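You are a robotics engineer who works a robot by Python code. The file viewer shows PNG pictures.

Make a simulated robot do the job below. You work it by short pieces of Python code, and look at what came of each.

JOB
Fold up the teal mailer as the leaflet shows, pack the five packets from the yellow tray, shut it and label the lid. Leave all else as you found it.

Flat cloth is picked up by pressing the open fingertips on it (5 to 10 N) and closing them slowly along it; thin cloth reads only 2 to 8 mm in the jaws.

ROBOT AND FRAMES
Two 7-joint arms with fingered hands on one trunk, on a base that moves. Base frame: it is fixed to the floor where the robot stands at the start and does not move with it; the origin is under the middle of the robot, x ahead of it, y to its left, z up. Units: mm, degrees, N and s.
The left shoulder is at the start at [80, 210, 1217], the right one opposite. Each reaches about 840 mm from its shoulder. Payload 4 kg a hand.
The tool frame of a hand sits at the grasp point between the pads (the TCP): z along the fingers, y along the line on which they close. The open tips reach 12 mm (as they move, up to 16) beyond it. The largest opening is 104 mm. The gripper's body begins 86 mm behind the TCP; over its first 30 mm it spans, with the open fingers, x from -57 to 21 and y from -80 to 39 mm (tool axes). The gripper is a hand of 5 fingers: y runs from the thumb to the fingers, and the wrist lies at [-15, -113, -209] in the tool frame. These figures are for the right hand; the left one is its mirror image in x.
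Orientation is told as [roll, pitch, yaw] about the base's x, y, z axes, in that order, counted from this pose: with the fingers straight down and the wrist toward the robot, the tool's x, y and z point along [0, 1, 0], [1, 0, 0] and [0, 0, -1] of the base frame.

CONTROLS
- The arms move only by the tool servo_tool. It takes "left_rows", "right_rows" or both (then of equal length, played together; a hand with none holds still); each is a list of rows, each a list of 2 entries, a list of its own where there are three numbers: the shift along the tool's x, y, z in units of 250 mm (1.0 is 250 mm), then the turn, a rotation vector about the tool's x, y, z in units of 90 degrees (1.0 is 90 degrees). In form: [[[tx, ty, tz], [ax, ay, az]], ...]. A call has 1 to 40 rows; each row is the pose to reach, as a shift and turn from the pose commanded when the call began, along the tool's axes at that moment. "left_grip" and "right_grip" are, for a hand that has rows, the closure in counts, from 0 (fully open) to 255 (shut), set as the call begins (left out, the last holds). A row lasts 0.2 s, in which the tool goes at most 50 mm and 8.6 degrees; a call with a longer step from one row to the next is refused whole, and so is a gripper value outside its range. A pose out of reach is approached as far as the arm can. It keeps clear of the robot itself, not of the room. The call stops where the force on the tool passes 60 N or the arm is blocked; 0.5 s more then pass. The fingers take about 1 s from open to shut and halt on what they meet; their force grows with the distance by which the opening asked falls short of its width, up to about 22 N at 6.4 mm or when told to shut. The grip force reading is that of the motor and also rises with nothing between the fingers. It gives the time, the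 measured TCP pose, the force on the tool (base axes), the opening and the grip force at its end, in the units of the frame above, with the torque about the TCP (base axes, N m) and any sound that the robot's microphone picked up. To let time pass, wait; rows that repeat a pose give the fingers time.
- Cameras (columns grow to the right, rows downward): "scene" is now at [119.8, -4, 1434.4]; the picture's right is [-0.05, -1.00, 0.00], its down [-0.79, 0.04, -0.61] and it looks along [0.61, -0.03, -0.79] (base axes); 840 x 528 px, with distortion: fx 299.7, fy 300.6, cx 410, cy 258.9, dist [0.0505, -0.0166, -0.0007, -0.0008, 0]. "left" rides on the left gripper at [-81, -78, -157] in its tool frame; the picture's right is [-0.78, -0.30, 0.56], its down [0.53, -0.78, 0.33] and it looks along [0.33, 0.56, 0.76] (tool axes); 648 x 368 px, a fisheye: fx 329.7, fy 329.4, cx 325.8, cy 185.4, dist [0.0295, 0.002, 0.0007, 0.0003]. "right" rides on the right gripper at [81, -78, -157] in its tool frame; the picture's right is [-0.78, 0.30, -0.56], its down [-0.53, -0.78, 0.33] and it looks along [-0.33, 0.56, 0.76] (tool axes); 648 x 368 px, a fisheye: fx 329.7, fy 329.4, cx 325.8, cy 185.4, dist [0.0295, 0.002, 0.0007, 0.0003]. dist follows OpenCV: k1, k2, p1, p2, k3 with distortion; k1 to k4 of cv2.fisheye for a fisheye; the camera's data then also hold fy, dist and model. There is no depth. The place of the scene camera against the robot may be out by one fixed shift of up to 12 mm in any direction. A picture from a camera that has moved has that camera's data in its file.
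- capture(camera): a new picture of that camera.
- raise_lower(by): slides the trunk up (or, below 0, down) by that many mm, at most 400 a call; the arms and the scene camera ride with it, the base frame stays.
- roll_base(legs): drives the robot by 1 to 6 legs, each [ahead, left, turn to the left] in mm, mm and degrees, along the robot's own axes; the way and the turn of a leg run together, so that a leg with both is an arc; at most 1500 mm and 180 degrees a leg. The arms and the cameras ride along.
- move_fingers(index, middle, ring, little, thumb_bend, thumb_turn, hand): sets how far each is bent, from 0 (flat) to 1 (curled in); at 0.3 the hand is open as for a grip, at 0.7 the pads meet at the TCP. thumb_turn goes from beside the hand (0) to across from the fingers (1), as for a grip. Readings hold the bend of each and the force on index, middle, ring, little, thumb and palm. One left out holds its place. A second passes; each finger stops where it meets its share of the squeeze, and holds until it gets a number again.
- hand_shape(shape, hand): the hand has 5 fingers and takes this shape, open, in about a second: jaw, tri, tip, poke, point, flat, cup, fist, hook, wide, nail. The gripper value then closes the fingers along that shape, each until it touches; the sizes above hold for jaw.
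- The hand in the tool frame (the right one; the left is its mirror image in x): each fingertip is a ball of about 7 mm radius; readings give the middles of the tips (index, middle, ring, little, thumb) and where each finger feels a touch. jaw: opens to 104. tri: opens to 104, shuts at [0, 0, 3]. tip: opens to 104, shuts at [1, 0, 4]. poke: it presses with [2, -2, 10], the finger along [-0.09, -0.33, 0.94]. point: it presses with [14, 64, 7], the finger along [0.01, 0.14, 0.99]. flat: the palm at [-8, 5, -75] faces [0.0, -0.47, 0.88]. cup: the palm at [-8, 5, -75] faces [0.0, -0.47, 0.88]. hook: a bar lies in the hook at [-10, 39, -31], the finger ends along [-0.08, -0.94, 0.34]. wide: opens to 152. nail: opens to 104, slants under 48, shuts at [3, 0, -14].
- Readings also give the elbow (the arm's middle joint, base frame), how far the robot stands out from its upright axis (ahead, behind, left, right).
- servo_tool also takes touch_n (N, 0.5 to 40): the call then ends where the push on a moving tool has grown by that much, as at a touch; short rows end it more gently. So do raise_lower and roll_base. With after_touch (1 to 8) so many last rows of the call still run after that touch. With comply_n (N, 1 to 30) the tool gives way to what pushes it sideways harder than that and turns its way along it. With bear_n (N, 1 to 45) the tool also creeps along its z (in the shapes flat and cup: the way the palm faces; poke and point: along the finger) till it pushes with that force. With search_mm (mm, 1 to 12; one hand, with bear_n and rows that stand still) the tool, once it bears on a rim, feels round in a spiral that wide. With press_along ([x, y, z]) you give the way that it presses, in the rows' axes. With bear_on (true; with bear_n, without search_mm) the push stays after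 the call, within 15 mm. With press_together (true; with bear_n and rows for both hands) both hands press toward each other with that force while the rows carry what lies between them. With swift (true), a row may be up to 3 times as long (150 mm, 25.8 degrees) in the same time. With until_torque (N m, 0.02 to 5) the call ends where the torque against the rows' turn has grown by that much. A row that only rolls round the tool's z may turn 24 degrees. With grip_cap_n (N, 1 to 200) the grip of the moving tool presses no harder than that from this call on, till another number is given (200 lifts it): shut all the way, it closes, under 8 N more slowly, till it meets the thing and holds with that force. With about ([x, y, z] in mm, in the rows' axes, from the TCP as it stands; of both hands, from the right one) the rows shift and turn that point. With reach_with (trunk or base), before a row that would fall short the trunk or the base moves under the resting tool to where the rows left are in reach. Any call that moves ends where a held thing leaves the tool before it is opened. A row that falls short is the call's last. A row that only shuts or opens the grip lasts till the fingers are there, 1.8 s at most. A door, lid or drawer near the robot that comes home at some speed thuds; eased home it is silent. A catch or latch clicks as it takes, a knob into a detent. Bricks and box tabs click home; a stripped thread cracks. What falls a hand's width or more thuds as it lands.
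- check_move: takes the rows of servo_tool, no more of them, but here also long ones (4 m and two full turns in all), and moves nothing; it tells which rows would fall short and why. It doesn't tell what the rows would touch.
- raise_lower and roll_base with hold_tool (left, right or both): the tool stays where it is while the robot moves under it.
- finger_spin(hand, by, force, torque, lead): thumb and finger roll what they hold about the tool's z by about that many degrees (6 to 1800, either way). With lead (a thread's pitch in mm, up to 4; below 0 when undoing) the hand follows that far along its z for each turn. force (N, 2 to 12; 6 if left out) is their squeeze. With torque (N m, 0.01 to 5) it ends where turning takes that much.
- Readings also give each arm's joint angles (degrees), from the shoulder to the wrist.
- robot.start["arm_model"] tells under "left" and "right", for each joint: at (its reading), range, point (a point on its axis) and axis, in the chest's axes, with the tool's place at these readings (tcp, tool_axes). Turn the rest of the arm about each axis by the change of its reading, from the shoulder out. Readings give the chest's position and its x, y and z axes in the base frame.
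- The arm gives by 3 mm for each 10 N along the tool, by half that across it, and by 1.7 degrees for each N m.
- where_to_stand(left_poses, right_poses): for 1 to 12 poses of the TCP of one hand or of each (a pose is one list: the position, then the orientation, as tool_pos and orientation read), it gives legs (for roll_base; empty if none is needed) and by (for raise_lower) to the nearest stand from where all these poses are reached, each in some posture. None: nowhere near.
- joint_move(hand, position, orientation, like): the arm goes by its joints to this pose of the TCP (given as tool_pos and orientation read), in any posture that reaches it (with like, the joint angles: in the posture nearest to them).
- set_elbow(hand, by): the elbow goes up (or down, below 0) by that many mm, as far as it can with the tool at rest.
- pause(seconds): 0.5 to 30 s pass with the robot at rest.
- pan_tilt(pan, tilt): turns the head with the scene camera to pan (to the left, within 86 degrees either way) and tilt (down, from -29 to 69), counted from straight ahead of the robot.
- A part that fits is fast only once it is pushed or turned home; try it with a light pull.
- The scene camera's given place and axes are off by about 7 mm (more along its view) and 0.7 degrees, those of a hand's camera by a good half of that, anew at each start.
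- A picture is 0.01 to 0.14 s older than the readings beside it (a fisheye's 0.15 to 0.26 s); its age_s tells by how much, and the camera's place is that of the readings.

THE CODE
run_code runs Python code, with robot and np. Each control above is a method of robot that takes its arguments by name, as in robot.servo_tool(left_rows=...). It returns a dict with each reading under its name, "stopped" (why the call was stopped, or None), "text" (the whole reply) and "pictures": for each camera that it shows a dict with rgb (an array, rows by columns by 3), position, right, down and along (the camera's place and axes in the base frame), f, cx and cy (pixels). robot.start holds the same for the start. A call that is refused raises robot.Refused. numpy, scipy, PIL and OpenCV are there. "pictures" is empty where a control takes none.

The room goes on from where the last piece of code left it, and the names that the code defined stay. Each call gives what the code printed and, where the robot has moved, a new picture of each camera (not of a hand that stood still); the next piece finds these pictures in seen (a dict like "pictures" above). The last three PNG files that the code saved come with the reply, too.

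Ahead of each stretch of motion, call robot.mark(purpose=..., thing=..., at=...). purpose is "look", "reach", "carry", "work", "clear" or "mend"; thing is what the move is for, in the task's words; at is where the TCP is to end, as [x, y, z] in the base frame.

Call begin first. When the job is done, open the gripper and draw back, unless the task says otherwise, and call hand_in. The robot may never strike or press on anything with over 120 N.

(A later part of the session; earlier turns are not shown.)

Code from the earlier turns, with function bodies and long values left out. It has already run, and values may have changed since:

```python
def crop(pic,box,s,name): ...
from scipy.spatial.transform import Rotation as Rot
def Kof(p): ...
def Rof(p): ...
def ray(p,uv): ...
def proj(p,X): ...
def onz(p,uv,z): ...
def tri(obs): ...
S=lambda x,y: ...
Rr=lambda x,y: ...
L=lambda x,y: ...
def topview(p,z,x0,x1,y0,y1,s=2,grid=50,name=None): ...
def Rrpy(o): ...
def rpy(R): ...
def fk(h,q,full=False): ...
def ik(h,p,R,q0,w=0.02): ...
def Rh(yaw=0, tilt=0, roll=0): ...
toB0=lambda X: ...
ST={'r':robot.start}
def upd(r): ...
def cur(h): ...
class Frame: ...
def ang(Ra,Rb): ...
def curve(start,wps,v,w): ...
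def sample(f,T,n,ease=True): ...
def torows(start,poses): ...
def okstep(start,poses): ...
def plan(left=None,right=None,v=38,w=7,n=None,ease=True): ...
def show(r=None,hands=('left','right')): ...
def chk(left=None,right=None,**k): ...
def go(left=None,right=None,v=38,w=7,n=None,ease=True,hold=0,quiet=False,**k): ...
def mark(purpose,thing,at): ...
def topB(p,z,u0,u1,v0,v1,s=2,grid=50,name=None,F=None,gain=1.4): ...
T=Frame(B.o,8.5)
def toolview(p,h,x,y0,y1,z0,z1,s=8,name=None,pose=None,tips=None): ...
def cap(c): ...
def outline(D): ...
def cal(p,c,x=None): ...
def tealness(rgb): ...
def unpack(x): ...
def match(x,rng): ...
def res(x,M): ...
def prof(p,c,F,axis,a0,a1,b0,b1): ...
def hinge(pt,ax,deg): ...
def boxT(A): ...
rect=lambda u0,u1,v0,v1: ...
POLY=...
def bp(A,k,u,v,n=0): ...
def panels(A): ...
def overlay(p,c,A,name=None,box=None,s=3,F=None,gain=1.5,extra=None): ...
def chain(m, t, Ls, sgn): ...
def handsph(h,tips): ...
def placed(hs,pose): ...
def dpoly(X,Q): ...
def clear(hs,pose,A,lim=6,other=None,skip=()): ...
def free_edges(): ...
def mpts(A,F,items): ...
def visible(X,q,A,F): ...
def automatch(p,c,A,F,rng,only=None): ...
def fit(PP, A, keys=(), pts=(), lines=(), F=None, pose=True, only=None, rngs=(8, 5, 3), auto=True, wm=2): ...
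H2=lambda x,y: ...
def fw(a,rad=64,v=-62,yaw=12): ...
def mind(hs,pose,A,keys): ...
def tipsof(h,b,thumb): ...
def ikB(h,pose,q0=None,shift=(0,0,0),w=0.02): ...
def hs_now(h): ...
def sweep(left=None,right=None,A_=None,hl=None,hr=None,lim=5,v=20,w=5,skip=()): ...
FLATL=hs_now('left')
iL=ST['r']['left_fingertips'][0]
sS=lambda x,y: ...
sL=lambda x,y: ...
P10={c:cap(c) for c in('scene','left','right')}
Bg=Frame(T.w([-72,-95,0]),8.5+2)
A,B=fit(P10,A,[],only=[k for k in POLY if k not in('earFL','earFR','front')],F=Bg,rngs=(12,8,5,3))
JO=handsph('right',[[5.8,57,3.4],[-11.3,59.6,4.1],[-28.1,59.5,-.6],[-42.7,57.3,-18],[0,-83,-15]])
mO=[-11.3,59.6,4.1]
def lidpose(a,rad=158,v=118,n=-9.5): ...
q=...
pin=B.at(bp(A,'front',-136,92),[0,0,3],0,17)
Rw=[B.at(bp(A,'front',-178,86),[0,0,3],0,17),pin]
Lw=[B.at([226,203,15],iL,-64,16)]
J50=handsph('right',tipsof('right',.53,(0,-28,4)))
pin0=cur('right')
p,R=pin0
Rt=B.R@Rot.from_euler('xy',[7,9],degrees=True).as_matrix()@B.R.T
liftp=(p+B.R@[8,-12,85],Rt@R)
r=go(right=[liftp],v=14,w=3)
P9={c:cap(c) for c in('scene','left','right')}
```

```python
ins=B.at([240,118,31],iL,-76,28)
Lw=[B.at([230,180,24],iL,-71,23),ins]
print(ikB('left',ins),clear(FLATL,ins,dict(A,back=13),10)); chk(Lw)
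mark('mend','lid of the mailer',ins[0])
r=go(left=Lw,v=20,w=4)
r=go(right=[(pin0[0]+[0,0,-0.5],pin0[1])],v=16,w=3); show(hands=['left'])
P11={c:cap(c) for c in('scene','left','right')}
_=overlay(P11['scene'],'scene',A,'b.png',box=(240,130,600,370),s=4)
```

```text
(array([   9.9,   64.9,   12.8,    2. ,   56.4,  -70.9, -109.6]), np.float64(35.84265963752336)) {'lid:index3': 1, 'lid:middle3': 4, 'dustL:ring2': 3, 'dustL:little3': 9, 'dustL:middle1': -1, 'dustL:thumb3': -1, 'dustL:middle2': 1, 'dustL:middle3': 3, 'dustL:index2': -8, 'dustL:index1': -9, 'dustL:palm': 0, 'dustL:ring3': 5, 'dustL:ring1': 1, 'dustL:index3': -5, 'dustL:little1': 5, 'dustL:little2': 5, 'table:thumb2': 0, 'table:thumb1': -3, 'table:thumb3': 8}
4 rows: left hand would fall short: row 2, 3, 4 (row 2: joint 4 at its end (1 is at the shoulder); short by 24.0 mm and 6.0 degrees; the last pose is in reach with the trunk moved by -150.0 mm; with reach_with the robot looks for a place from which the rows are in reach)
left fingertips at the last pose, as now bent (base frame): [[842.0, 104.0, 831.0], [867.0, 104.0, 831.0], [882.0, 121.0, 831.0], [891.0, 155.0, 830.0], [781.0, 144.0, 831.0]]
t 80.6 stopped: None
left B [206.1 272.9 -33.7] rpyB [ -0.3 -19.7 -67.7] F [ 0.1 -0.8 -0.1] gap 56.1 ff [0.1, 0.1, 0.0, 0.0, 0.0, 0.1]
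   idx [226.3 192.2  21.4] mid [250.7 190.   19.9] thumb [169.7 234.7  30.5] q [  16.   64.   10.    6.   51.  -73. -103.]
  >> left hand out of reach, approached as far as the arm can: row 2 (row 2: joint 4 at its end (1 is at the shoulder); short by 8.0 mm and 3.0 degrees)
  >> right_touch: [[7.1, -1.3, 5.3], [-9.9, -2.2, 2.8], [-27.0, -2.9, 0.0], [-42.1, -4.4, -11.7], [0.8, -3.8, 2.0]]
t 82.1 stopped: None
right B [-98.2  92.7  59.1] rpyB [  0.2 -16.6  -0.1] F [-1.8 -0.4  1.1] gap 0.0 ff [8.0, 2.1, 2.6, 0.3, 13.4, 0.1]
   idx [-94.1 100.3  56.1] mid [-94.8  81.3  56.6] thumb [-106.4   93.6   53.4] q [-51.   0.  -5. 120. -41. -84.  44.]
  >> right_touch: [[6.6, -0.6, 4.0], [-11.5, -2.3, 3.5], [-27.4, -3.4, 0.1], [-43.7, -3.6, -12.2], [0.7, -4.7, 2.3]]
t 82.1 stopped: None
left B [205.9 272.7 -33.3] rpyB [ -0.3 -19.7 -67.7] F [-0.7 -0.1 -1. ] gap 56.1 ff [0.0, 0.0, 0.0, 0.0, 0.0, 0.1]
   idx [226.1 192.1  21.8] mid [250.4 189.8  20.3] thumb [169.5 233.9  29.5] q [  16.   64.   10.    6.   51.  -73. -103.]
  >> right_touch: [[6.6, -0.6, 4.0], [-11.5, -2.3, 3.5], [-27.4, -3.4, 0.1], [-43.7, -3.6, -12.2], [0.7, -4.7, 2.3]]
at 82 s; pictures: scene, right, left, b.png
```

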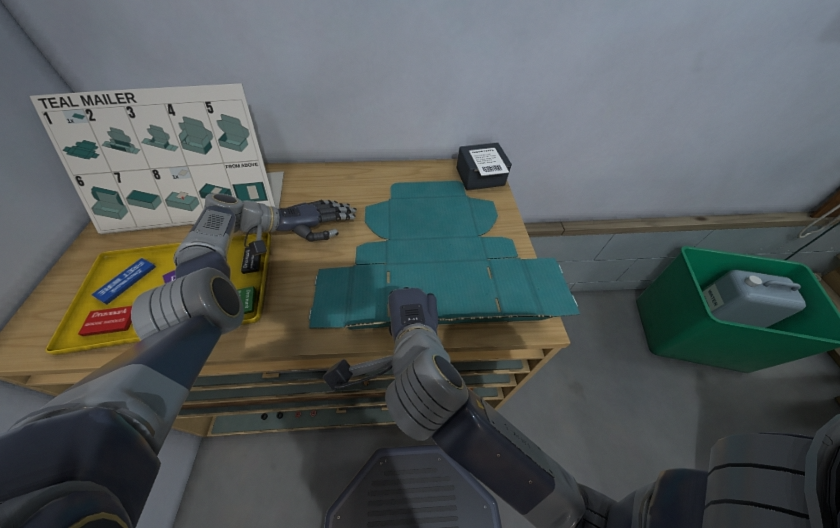

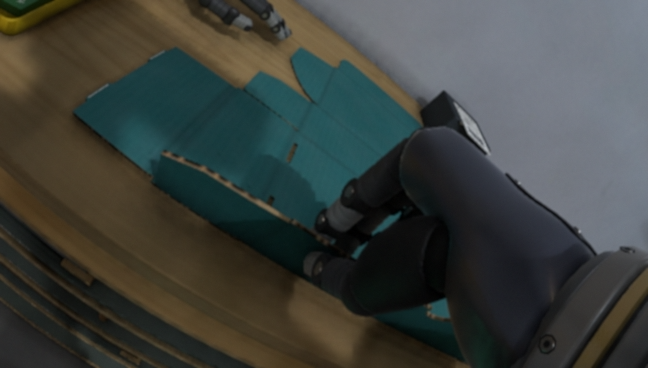

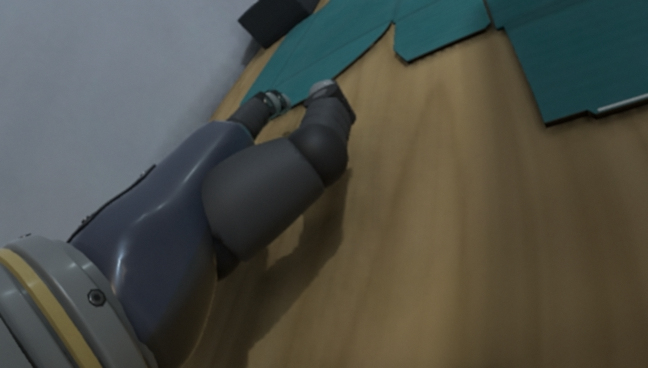

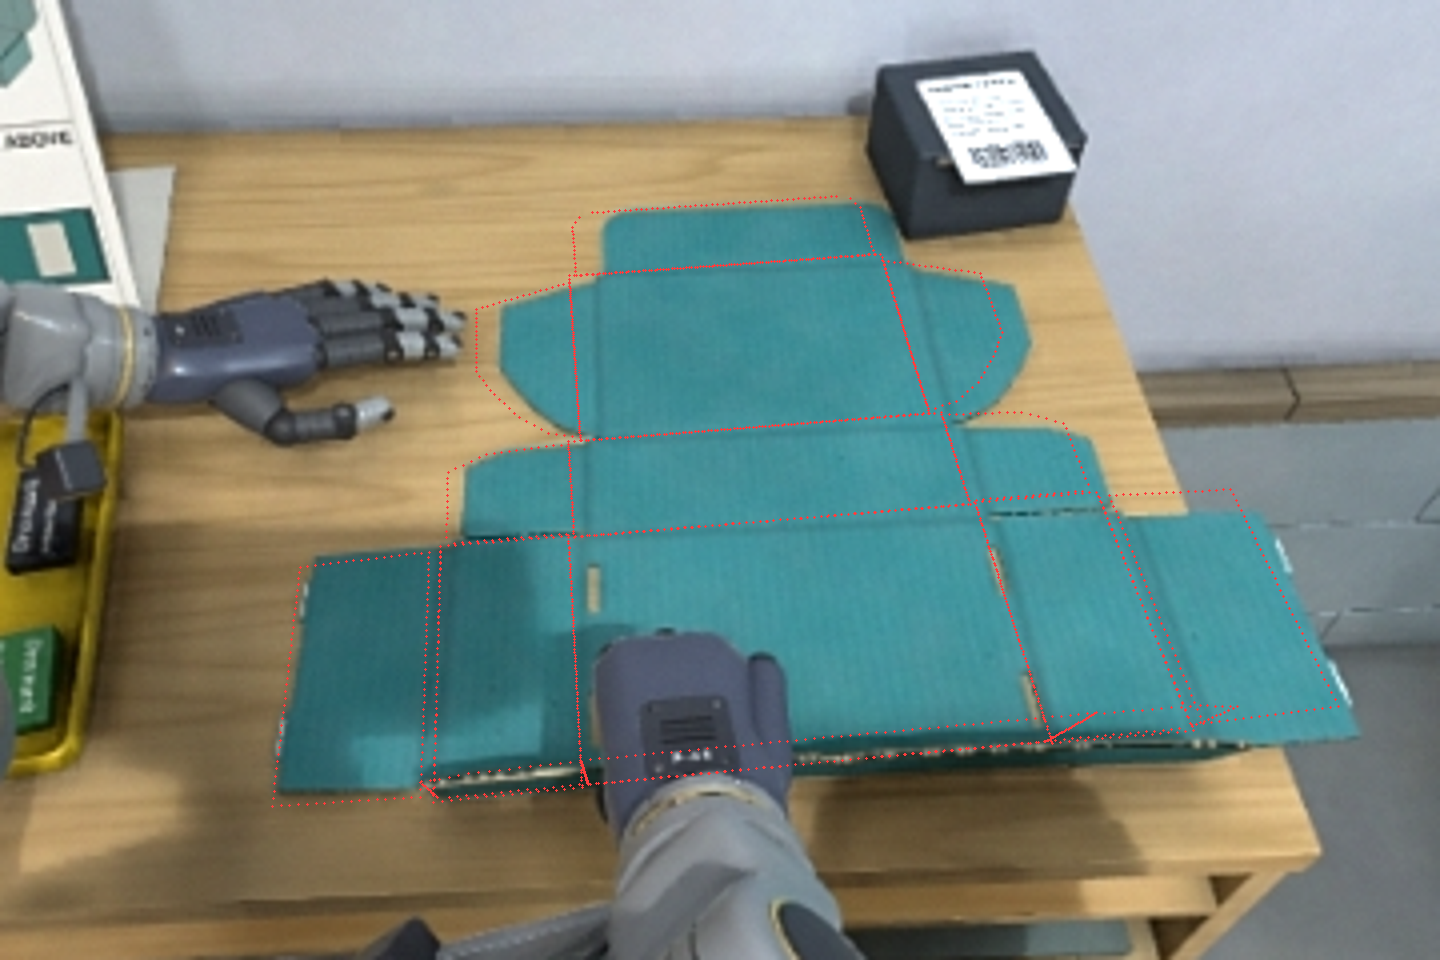

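```python
class Halt(Exception): pass
def go(left=None,right=None,v=38,w=7,n=None,ease=True,hold=0,quiet=False,guard=True,**k):
    ps=plan(left,right,v,w,n,ease); ps={h:x+[x[-1]]*hold for h,x in ps.items()}
    N=len(list(ps.values())[0]); m=int(np.ceil(N/40)); sz=int(np.ceil(N/m))
    if guard and 'reach_with' not in k:
        t=robot.check_move(**{h+'_rows':torows(cur(h),x[::-1][::m][::-1]) for h,x in ps.items()})['text']
        if 'fall short' in t: raise Halt(t[:600])
    for i in range(0,N,sz):
        r=upd(robot.servo_tool(**{h+'_rows':torows(cur(h),x[i:i+sz]) for h,x in ps.items()},**k))
        if r['stopped'] or 'out of reach' in r['text']: break
    if not quiet: show(r,list(ps))
    if ('out of reach' in r['text']) or (r['stopped'] and not('touch_n' in k or 'until_torque' in k)): raise Halt(str(r['stopped'])+r['text'][-500:])
    return r
A,B=fit(P11,A,[],only=[k for k in POLY if k not in('earFL','earFR','front')],rngs=(12,8,5,3))
print(T.l(ST['r']['chest position']),ST['r']['left_elbow'],ST['r']['right_elbow'])
Bk=B; pp=B.l(cur('right')[0]); 
def moved(F,piv,d,dy):
    F2=Frame(F.o,F.yaw+dy); F2.o=F.w(piv)+T.R@np.array([d[0],d[1],0.])-F2.R@np.array(piv); return F2
for d,dy,sh in [((-10,5),7,(30,20,0)),((-10,5),7,(30,20,-40)),((-10,5),5,(40,20,-40)),((-10,5),5,(40,50,-40))]:
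    B=moved(Bk,pp,d,dy); q=None; o=[]
    for ps in [B.at([236,120,31],iL,-74,28)]+[lidpose(a) for a in (25,40,65,90,134)]:
        q,e=ikB('left',ps,q,sh); o.append((round(q[3]),round(q[5]),round(e)))
    print(d,dy,sh,T.l(B.o),o,'R',ikB('right',B.at([-25,82,10],mO,0,4),None,sh)[0].round(),ikB('right',(B.w(pp)+[0,0,85],B.R@Rh(0,8,7)),None,sh)[0].round())
B=Bk
```

```text
fit: shift [-6.4 -4.3 -2.7] T pose [-86.7 -91.9] 0.2 {} n {'scene': 101, 'left': 17, 'right': 36} rms 0.38 []
[-556.7   -8.   357.2] [431.3, 276.0, 1009.6] [247.8, -265.5, 855.5]
(-10, 5) 7 (30, 20, 0) [-86.1 -74.4   0. ] [(26, -77, 0), (43, -79, 0), (47, -86, 0), (57, -98, 0), (76, -104, 0), (101, -103, 0)] R [-48.  -3.  -2. 119. -27. -85.  38.] [ -49.   15.   -2.  135.  -26. -109.   29.]
(-10, 5) 7 (30, 20, -40) [-86.1 -74.4   0. ] [(36, -81, 0), (50, -82, 0), (53, -89, 0), (61, -100, 0), (79, -106, 0), (105, -107, 0)] R [-48.   3.  -2. 123. -27. -94.  34.] [ -69.   28.   19.  135.  -36. -115.   14.]
(-10, 5) 5 (40, 20, -40) [-89.  -78.1   0. ] [(36, -82, 0), (50, -83, 0), (53, -90, 0), (62, -101, 0), (79, -107, 0), (105, -108, 0)] R [-50.   2.  -4. 124. -29. -96.  37.] [ -75.   28.   22.  136.  -42. -115.   15.]
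(-10, 5) 5 (40, 50, -40) [-89.  -78.1   0. ] [(39, -79, 0), (52, -80, 0), (55, -87, 0), (63, -98, 0), (81, -104, 0), (106, -103, 0)] R [-47.  -2.  -1. 128. -27. -93.  34.] [ -76.   28.   30.  141.  -40. -115.    8.]
at 82 s; pictures: none, as the robot has not moved
```

```python
mark('mend','lid of the mailer',B.w([205,200,0]))
pin0=cur('right'); pp=B.l(pin0[0])
r=upd(robot.roll_base(legs=[[33.,20.,0.]],hold_tool='both')); show(); print(T.l(r['chest position']))
B2=moved(B,pp,(-10,5),7)
pin1=(B2.w(pp),B2.R@B.R.T@pin0[1])
Rt=B2.R@Rot.from_euler('xy',[7,5],degrees=True).as_matrix()@B2.R.T
liftp=(pin1[0]+B2.R@[8,-10,82],Rt@pin1[1])
Bold=B; B=B2
pre=B.at([222,200,24],iL,-71,22); ins=B.at([236,120,31],iL,-74,28)
r=go(left=[pre],right=[liftp],v=14,w=3)
P9={c:cap(c) for c in('scene','left','right')}
crop(np.clip(P9['left']['rgb']*1.8,0,255).astype(np.uint8),(150,0,648,220),3,'a.png')
crop(np.clip(P9['scene']['rgb']*1.4,0,255).astype(np.uint8),(260,150,600,370),4,'b.png')
```

```text
t 84.1 stopped: None
left B [198.1 286.7 -33.4] rpyB [ -0.3 -19.7 -65. ] F [-0.  -0.2  0.6] gap 57.5 ff [0.0, 0.1, 0.0, 0.0, 0.0, 0.0]
   idx [222.1 207.1  21.7] mid [246.5 206.   20.2] thumb [160.2 244.9  29.8] q [ 13.  49.   9.  34.  50. -80. -92.]
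right B [-96.2  92.9  58.9] rpyB [  0.3 -16.5   2.6] F [-0.2  0.1  0.7] gap 0.0 ff [7.9, 2.1, 2.5, 0.7, 13.7, 0.1]
   idx [-92.6 100.7  55.9] mid [-92.1  82.1  57.5] thumb [-104.5   93.4   53.2] q [-53.  -7.  -8. 126. -44. -85.  47.]
  >> right_touch: [[7.5, -1.8, 3.9], [-11.1, -2.2, 3.0], [-27.0, -3.1, -0.6], [-42.0, -5.0, -11.8], [0.8, -4.4, 1.5]]
[-523.2   11.7  356.8]
t 86.3 stopped: None
left B [207.6 279.5 -35.4] rpyB [  0.  -22.1 -71.3] F [ 0.2 -0.4  0.6] gap 55.8 ff [0.1, 0.1, 0.1, 0.0, 0.1, 0.0]
   idx [221.9 199.9  23.1] mid [246.1 196.1  22.2] thumb [167.8 246.1  29.9] q [ 17.  45.  11.  40.  52. -85. -94.]
right B [-88.1  81.2 140.1] rpyB [  7.3 -12.1   0.5] F [-0.8 -0.1  0. ] gap 0.0 ff [9.3, 1.1, 1.0, 0.0, 11.7, 0.0]
   idx [-83.8  88.5 138.1] mid [-84.2  70.6 137.2] thumb [-97.5  83.2 135.2] q [ -47.    8.   -2.  138.  -25. -101.   28.]
  >> right_touch: [[6.6, -0.1, 4.1], [-9.9, -2.9, 2.6], [-26.2, -4.7, 0.3], -, [1.5, -3.1, 3.0]]
at 86 s; pictures: scene, right, left, a.png, b.png
```

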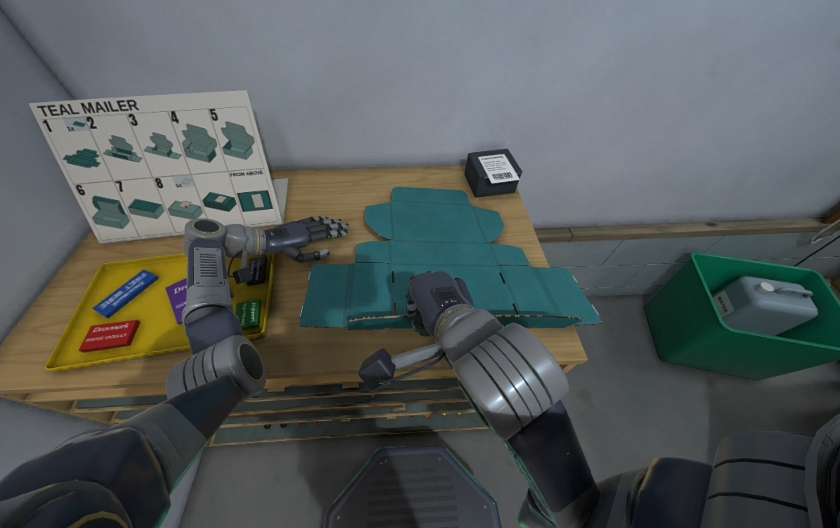

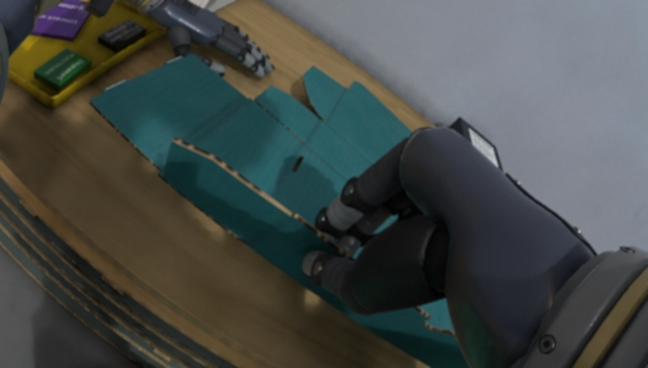

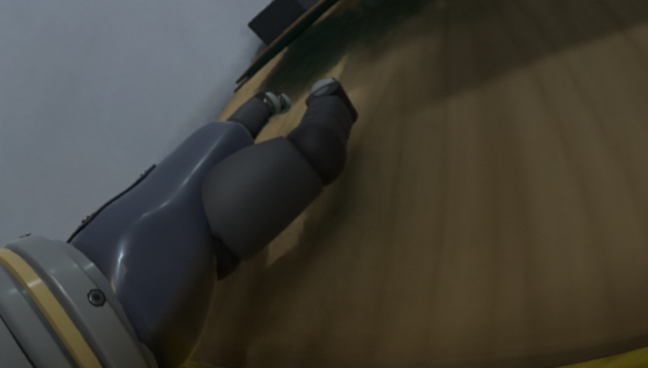

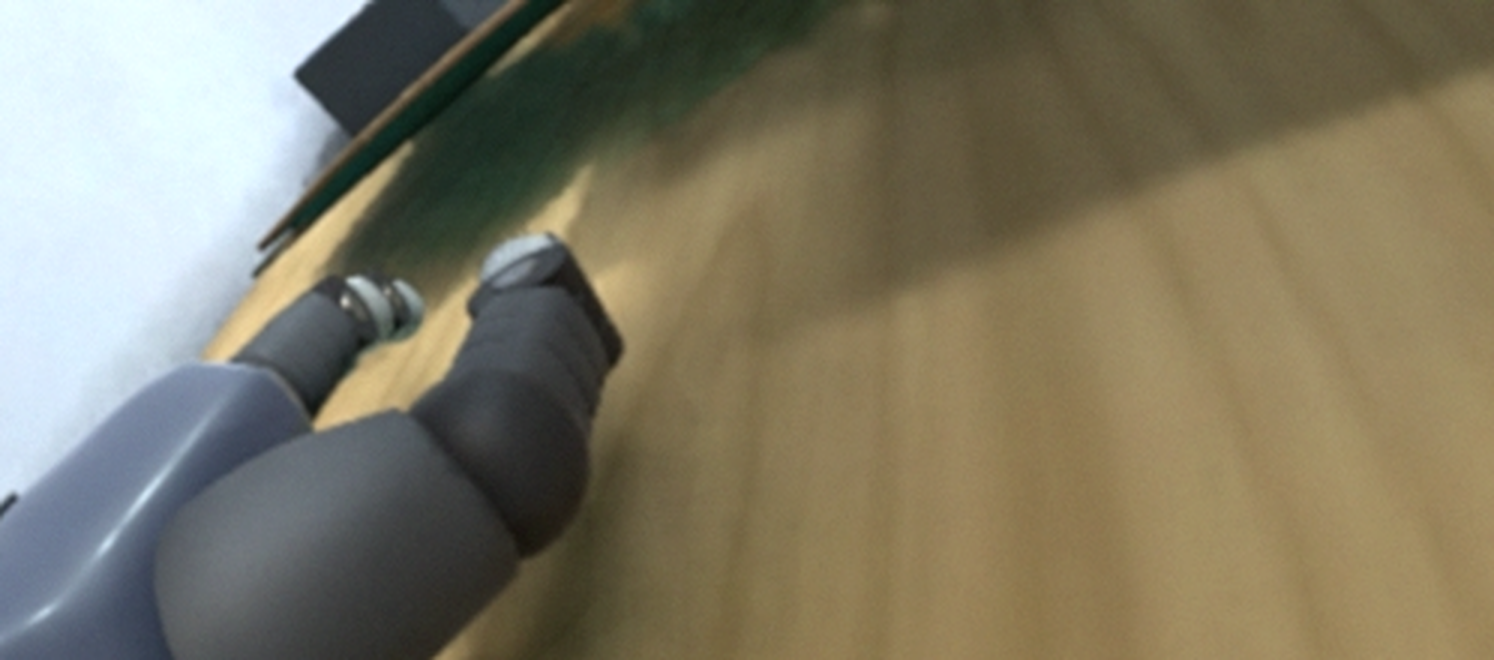

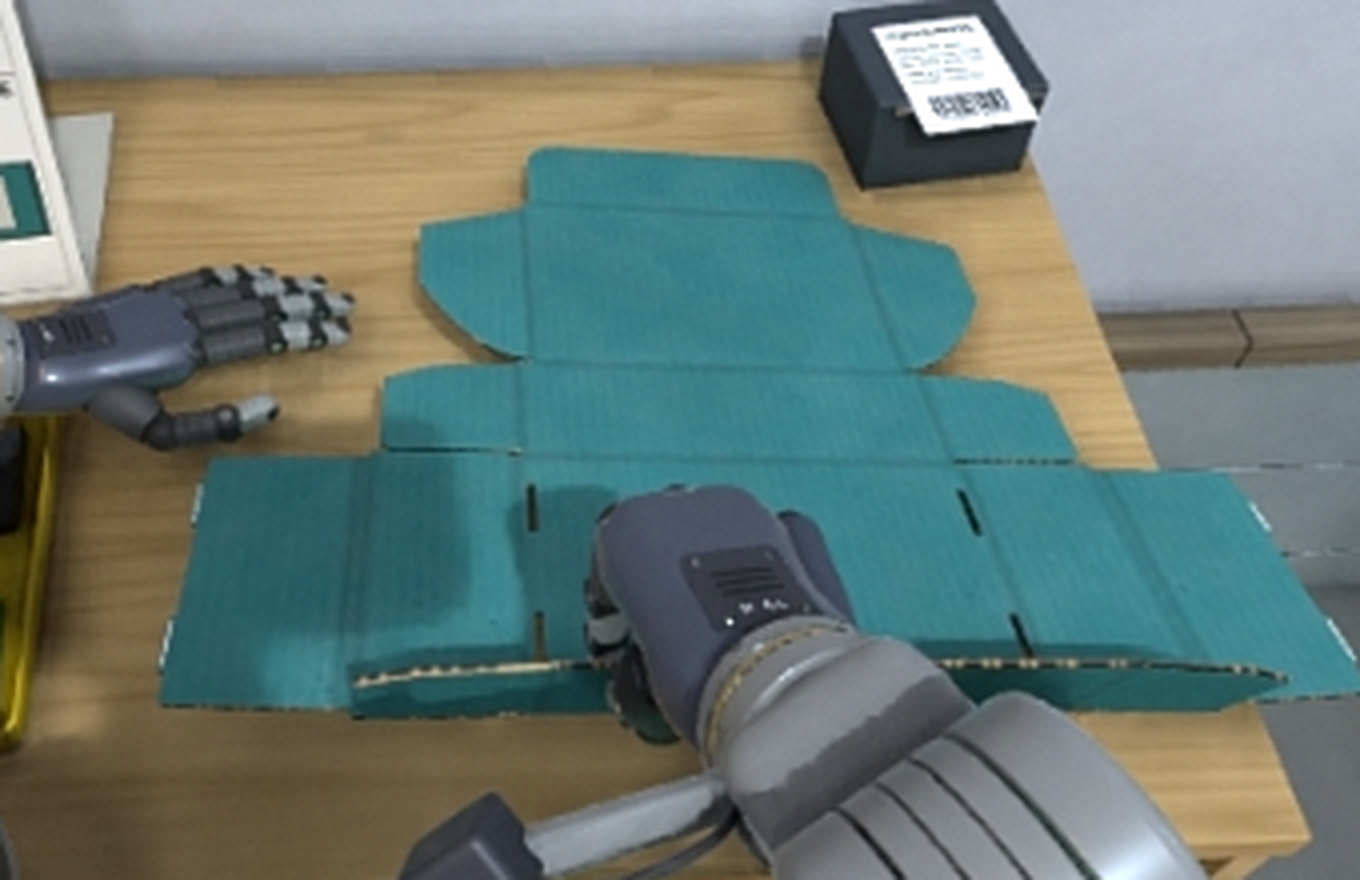

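```python
Q={c:cal(P9[c],c) for c in P9}
sS=lambda x,y:(260+x/4-.5,150+y/4-.5)
for nm,o in {'dust far':[('scene',sS(420,226)),('left',sL(260,245)),('right',(312,66))],'dust near':[('scene',sS(420,279)),('right',(302,77))],'ear':[('scene',sS(383,378)),('right',(270,86))],'wing':[('scene',sS(210,459)),('right',(191,54))],'wingF':[('scene',sS(160,705)),('right',(90,101))]}.items():
    X,e=tri([(Q[c],np.array(uv)) for c,uv in o]); print(nm,B.l(X),e)
```

```text
dust far [282.6 140.7  45.9] [array([0.1, 0.4]), array([0.4, 0.5]), array([ 0.5, -0.8])]
dust near [244.1 144.8  38.7] [array([ 0.2, -0. ]), array([-0.2, -0.2])]
ear [153.5 172.   54.2] [array([-0.,  0.]), array([0.1, 0. ])]
wing [ 91.9 260.   79.7] [array([-0.2,  0.2]), array([0.5, 0.1])]
wingF [-53.3 270.9 102.8] [array([-0.,  0.]), array([ 0.1, -0. ])]
at 86 s; pictures: none, as the robot has not moved
```

```python
Rz=Rot.from_euler('z',4,degrees=True).as_matrix(); p,R=cur('right')
ins=B.at([240,104,29],iL,-75,28)
r=go(left=[B.at([228,172,26],iL,-73,25)],right=[(p+[0,0,12]+B.R@[0,5,0],Rz@R)],v=14,w=3,quiet=True)
r=go(left=[ins],v=18,w=3)
r=go(right=[(pin1[0]+[0,0,-0.5],Rz@pin1[1])],v=16,w=3); show(hands=['left'])
P11={c:cap(c) for c in('scene','left','right')}
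_=overlay(P11['scene'],'scene',A,'b.png',box=(240,130,600,370),s=4)
```

```text
t 88.8 stopped: None
left B [233.7 177.7 -36.4] rpyB [  0.  -28.2 -74.9] F [-0.2 -0.4  0.1] gap 58.7 ff [0.0, 0.2, 0.0, 0.1, 0.0, 0.1]
   idx [241.1 103.8  30.3] mid [265.   98.6  30.5] thumb [184.4 151.7  29.3] q [   8.   51.   13.   25.   57.  -76. -100.]
  >> right_touch: [[8.7, -0.8, 3.7], [-9.8, -3.3, 1.2], [-27.2, -4.9, 0.4], -, [1.0, -5.2, 3.3]]
t 90.5 stopped: None
right B [-97.5  92.9  58.6] rpyB [  0.5 -16.3   6.6] F [0.5 0.2 0.4] gap 0.0 ff [9.9, 1.7, 2.5, 0.0, 14.1, 0.0]
   idx [-94.3 102.8  55.3] mid [-92.6  82.4  57.2] thumb [-106.6   93.6   52.8] q [-50. -12.  -8. 130. -36. -76.  38.]
  >> left_touch: [[-12.2, 33.6, -85.8], -, -, -, -]
  >> right_touch: [[9.1, -1.3, 3.5], [-10.0, -3.0, 3.3], [-26.9, -4.6, 0.2], -, [1.5, -4.7, 2.2]]
t 90.5 stopped: None
left B [233.4 177.5 -36.8] rpyB [ -0.1 -28.3 -74.9] F [ 0.5  0.5 -1.6] gap 56.3 ff [0.6, 0.1, 0.0, 0.0, 0.1, 0.1]
   idx [240.9 103.7  30. ] mid [264.8  98.4  30.3] thumb [189.3 153.4  30. ] q [   8.   51.   13.   25.   57.  -76. -100.]
  >> left_touch: [[-12.2, 33.6, -85.8], -, -, -, -]
  >> right_touch: [[9.1, -1.3, 3.5], [-10.0, -3.0, 3.3], [-26.9, -4.6, 0.2], -, [1.5, -4.7, 2.2]]
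at 91 s; pictures: scene, right, left, b.png
```

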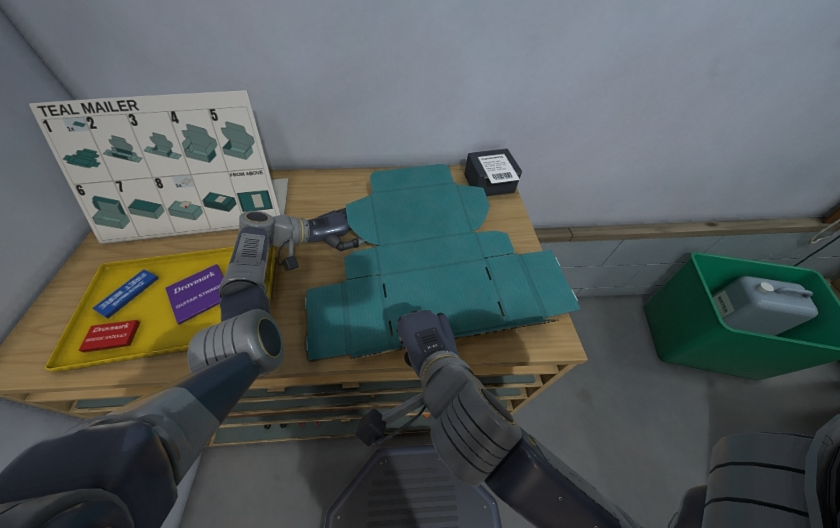

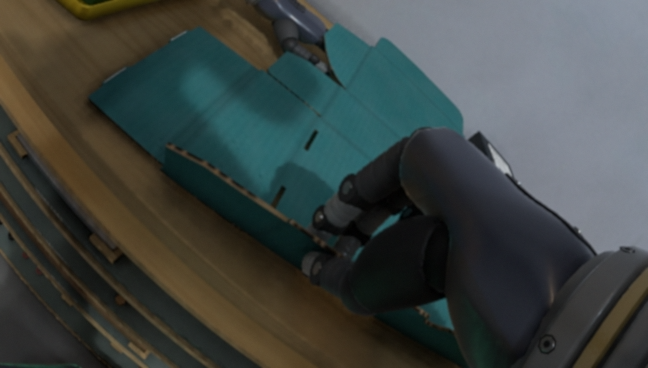

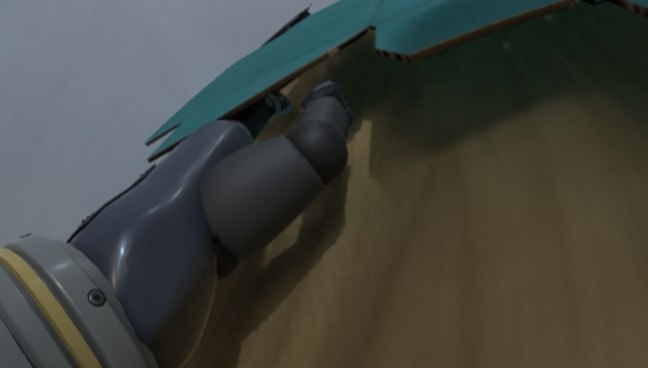

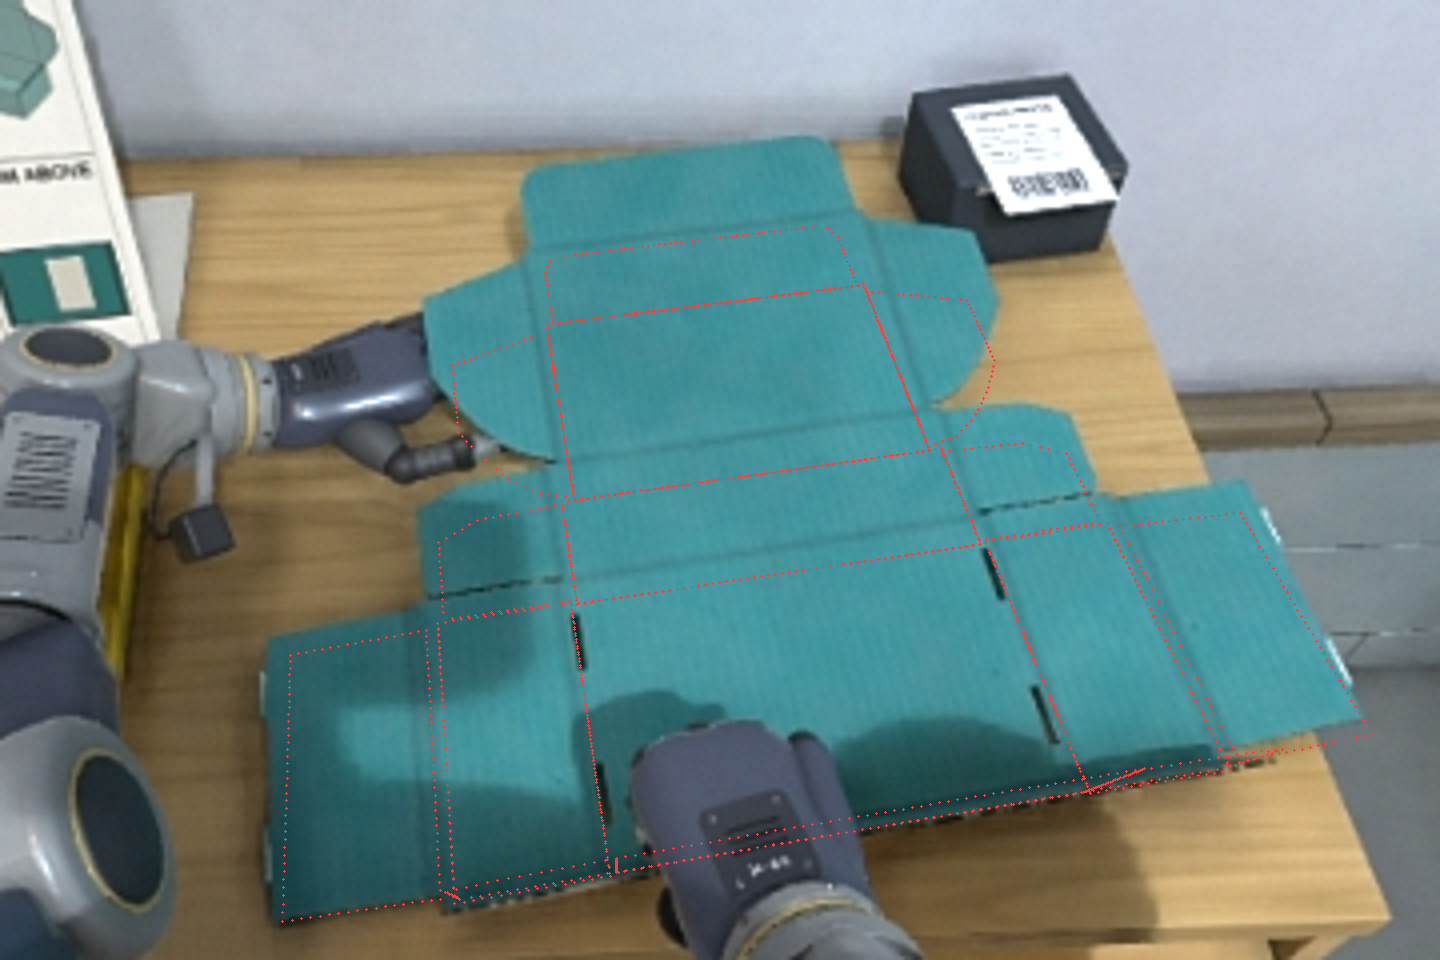

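```python
B=Frame(B.w([2,3,0]),B.yaw)
hp=B.at([-27,80,8],mO,0,4)
mark('reach','teal mailer base',hp[0])
p,R=cur('right')
r=go(right=[(p,R)],n=1,hold=1,right_grip=0,quiet=True)
r=go(right=[B.at([-27,80,30],mO,0,5)],v=12,w=4,grip_cap_n=200)
r=go(right=[B.at([-27,80,10],mO,0,4)],v=6)
r=go(right=[cur('right')],n=5,bear_n=18,bear_on=True); show(hands=['left'])
P12={c:cap(c) for c in('scene','left','right')}
_=overlay(P12['scene'],'scene',dict(A,back=18),'b.png',box=(240,130,600,370),s=4)
```

```text
t 97.7 stopped: None
right B [-87.2  90.6  29.7] rpyB [-0.2 -5.3  0.1] F [ 0.3  0.8 -0.2] gap 95.2 ff [0.0, 0.1, 0.1, 0.0, 0.1, 0.0]
   idx [-29.8  97.   32.1] mid [-28.3  79.2  31.5] thumb [-145.5   90.8   23.5] q [-47.  -2.  -6. 122. -29. -88.  38.]
  >> left_touch: [[-12.1, 41.3, -81.0], -, -, -, -]
t 99.2 stopped: None
right B [-85.6  90.7  12.3] rpyB [ 0.1 -4.9 -0.3] F [-1.8 -0.6  6.3] gap 94.8 ff [0.0, 6.7, 0.1, 0.0, 0.0, 0.0]
   idx [-28.1  96.8  14.3] mid [-27.   78.7  14.5] thumb [-144.    91.3    6.5] q [-46.  -3.  -6. 120. -29. -85.  40.]
  >> left_touch: [[-14.3, 51.3, -74.0], -, -, -, -]
  >> right_touch: [-, [-8.6, 61.8, 11.1], -, -, -]
t 100.9 stopped: None
right B [-84.1  92.2   7.7] rpyB [ 0.1 -6.2 -0.4] F [-5.1 -2.2 16.3] gap 95.8 ff [0.1, 15.6, 0.0, 0.0, 0.1, 0.0]
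   idx [-26.7  98.2  11. ] mid [-24.9  80.5   9.6] thumb [-142.4   92.9    0.6] q [-46.  -4.  -6. 119. -30. -83.  41.]
  >> left_touch: [[-15.3, 58.5, -69.6], -, -, -, -]
  >> right_touch: [-, [-10.8, 62.7, 12.9], -, -, -]
t 100.9 stopped: None
left B [230.9 175.4 -36. ] rpyB [  0.  -28.2 -74.8] F [ 0.3 -0.4 -2.1] gap 55.8 ff [2.3, 0.0, 0.1, 0.0, 0.0, 0.2]
   idx [238.6 102.   30.6] mid [262.4  96.2  30.9] thumb [188.8 153.   28.6] q [   8.   51.   13.   24.   57.  -76. -100.]
  >> left_touch: [[-15.3, 58.5, -69.6], -, -, -, -]
  >> right_touch: [-, [-10.8, 62.7, 12.9], -, -, -]
at 102 s; pictures: scene, right, b.png
```

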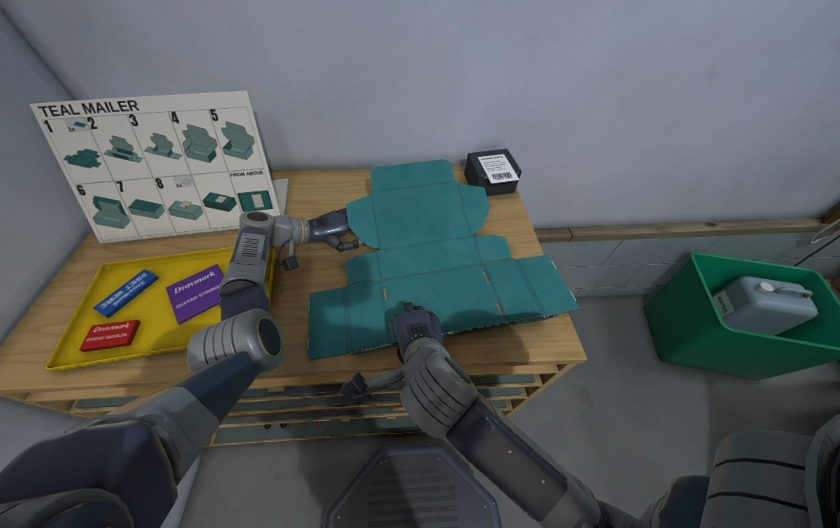

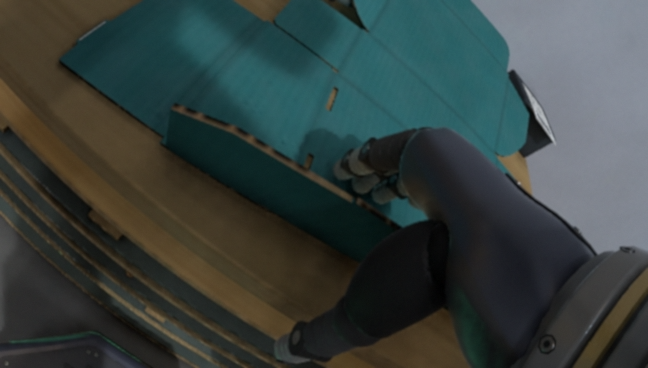

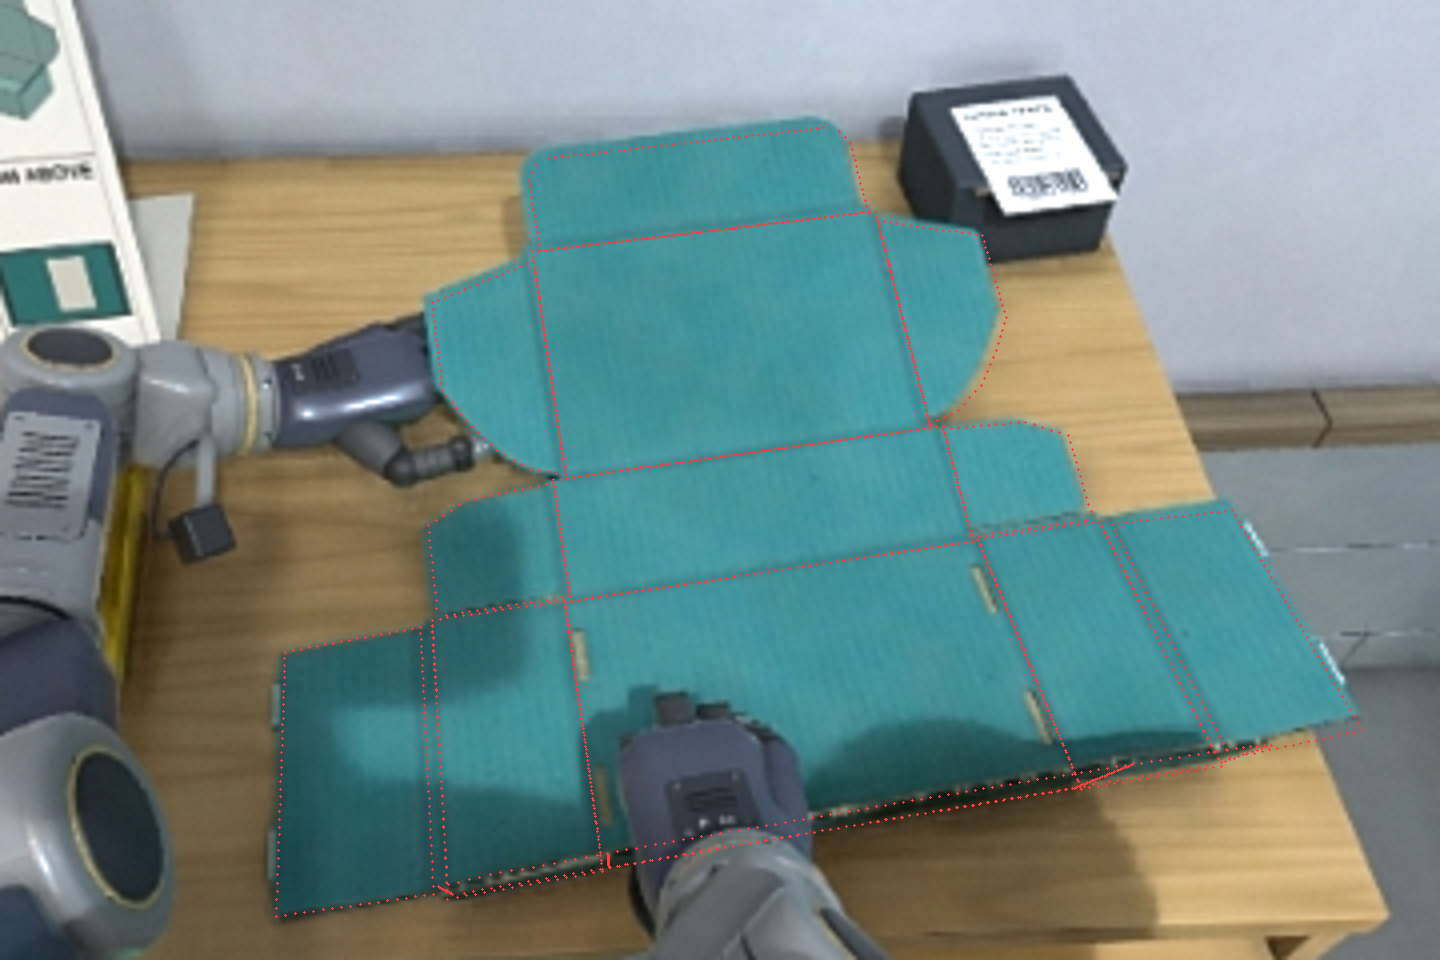

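```python
A,B=fit(P12,dict(A,back=18),['back','lid'],only=[k for k in POLY if k not in('earFL','earFR','front','dustL')])
A['lid']=0
def lidpose(a,n=-10):
    yaw=np.interp(a,[18,28,45,65,90,140],[-75,-78,-83,-86,-87,-86]); tl=np.interp(a,[18,40,90,140],[28,29,31,30]); rad=np.interp(a,[18,45,90,140],[160,150,125,112]); v=np.interp(a,[18,28,60,90],[112,124,122,114])
    return B.at(bp(dict(A,back=a),'back',79.3+rad,v,n),iL,yaw,tl)
for a in (28,40,55,70,90,110,135):
    print(a,clear(hs_now('left'),lidpose(a),dict(A,back=a),lim=4,other=(hs_now('right'),cur('right'))))
mark('work','back wall of the mailer',lidpose(137)[0])
r=go(left=[lidpose(a) for a in (24,32,45,60,75,92)],v=22,w=4); show(hands=['right'])
P13={c:cap(c) for c in('scene','left','right')}
_=overlay(P13['scene'],'scene',dict(A,back=90),'b.png',box=(240,70,620,390),s=3.5)
```

```text
fit: shift [ 3.2 -0.   0.9] T pose [-81.3 -70.8] 8.1 {'back': 14, 'lid': 7} n {'scene': 54, 'left': 0, 'right': 8} rms 0.24 []
28 {'dustL:index2': -7, 'dustL:index1': -8, 'dustL:index3': -3, 'other:thumb3-index2': 204}
40 {'dustL:index2': -6, 'dustL:index1': -7, 'dustL:index3': -3, 'other:thumb3-index2': 196}
55 {'dustL:index2': -3, 'dustL:index1': -4, 'dustL:index3': -1, 'other:thumb3-index1': 177}
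70 {'dustL:index2': -1, 'dustL:index1': -2, 'dustL:index3': 0, 'other:thumb3-index1': 154}
90 {'lid:index3': 2, 'dustL:index2': 1, 'dustL:index1': 0, 'dustL:index3': 1, 'other:thumb3-index1': 119}
110 {'lid:index3': 2, 'dustL:index2': 2, 'dustL:index1': 0, 'dustL:index3': 2, 'other:index3-middle1': 89}
135 {'lid:index3': 2, 'dustL:index2': 3, 'dustL:index1': 2, 'dustL:index3': 2, 'other:index3-index1': 42}
t 104.0 stopped: None
left B [ 91.8 186.6  55.2] rpyB [ -0.4 -31.3 -86.6] F [ 1.7 -0.6  0.9] gap 58.0 ff [1.9, 0.1, 0.1, 0.1, 0.0, 0.0]
   idx [ 86.4 117.3 127.5] mid [106.4 106.4 126.5] thumb [ 48.  177.9 120.2] q [   6.   30.   14.   74.   63. -103.  -80.]
  >> left_touch: [[-16.0, 94.8, -28.6], -, -, -, -]
  >> right_touch: [-, [-10.9, 63.1, 11.7], -, -, -]
t 104.0 stopped: None
right B [-83.2  95.5   7. ] rpyB [ 0.3 -6.8 -0.8] F [-2.7  1.  18.7] gap 95.7 ff [0.0, 18.4, 0.0, 0.0, 0.0, 0.0]
   idx [-25.8 101.1  11. ] mid [-23.1  83.6  11. ] thumb [-142.8   95.4   -0.5] q [-46.  -5.  -6. 119. -30. -81.  41.]
  >> left_touch: [[-16.0, 94.8, -28.6], -, -, -, -]
  >> right_touch: [-, [-10.9, 63.1, 11.7], -, -, -]
at 104 s; pictures: scene, left, b.png
```

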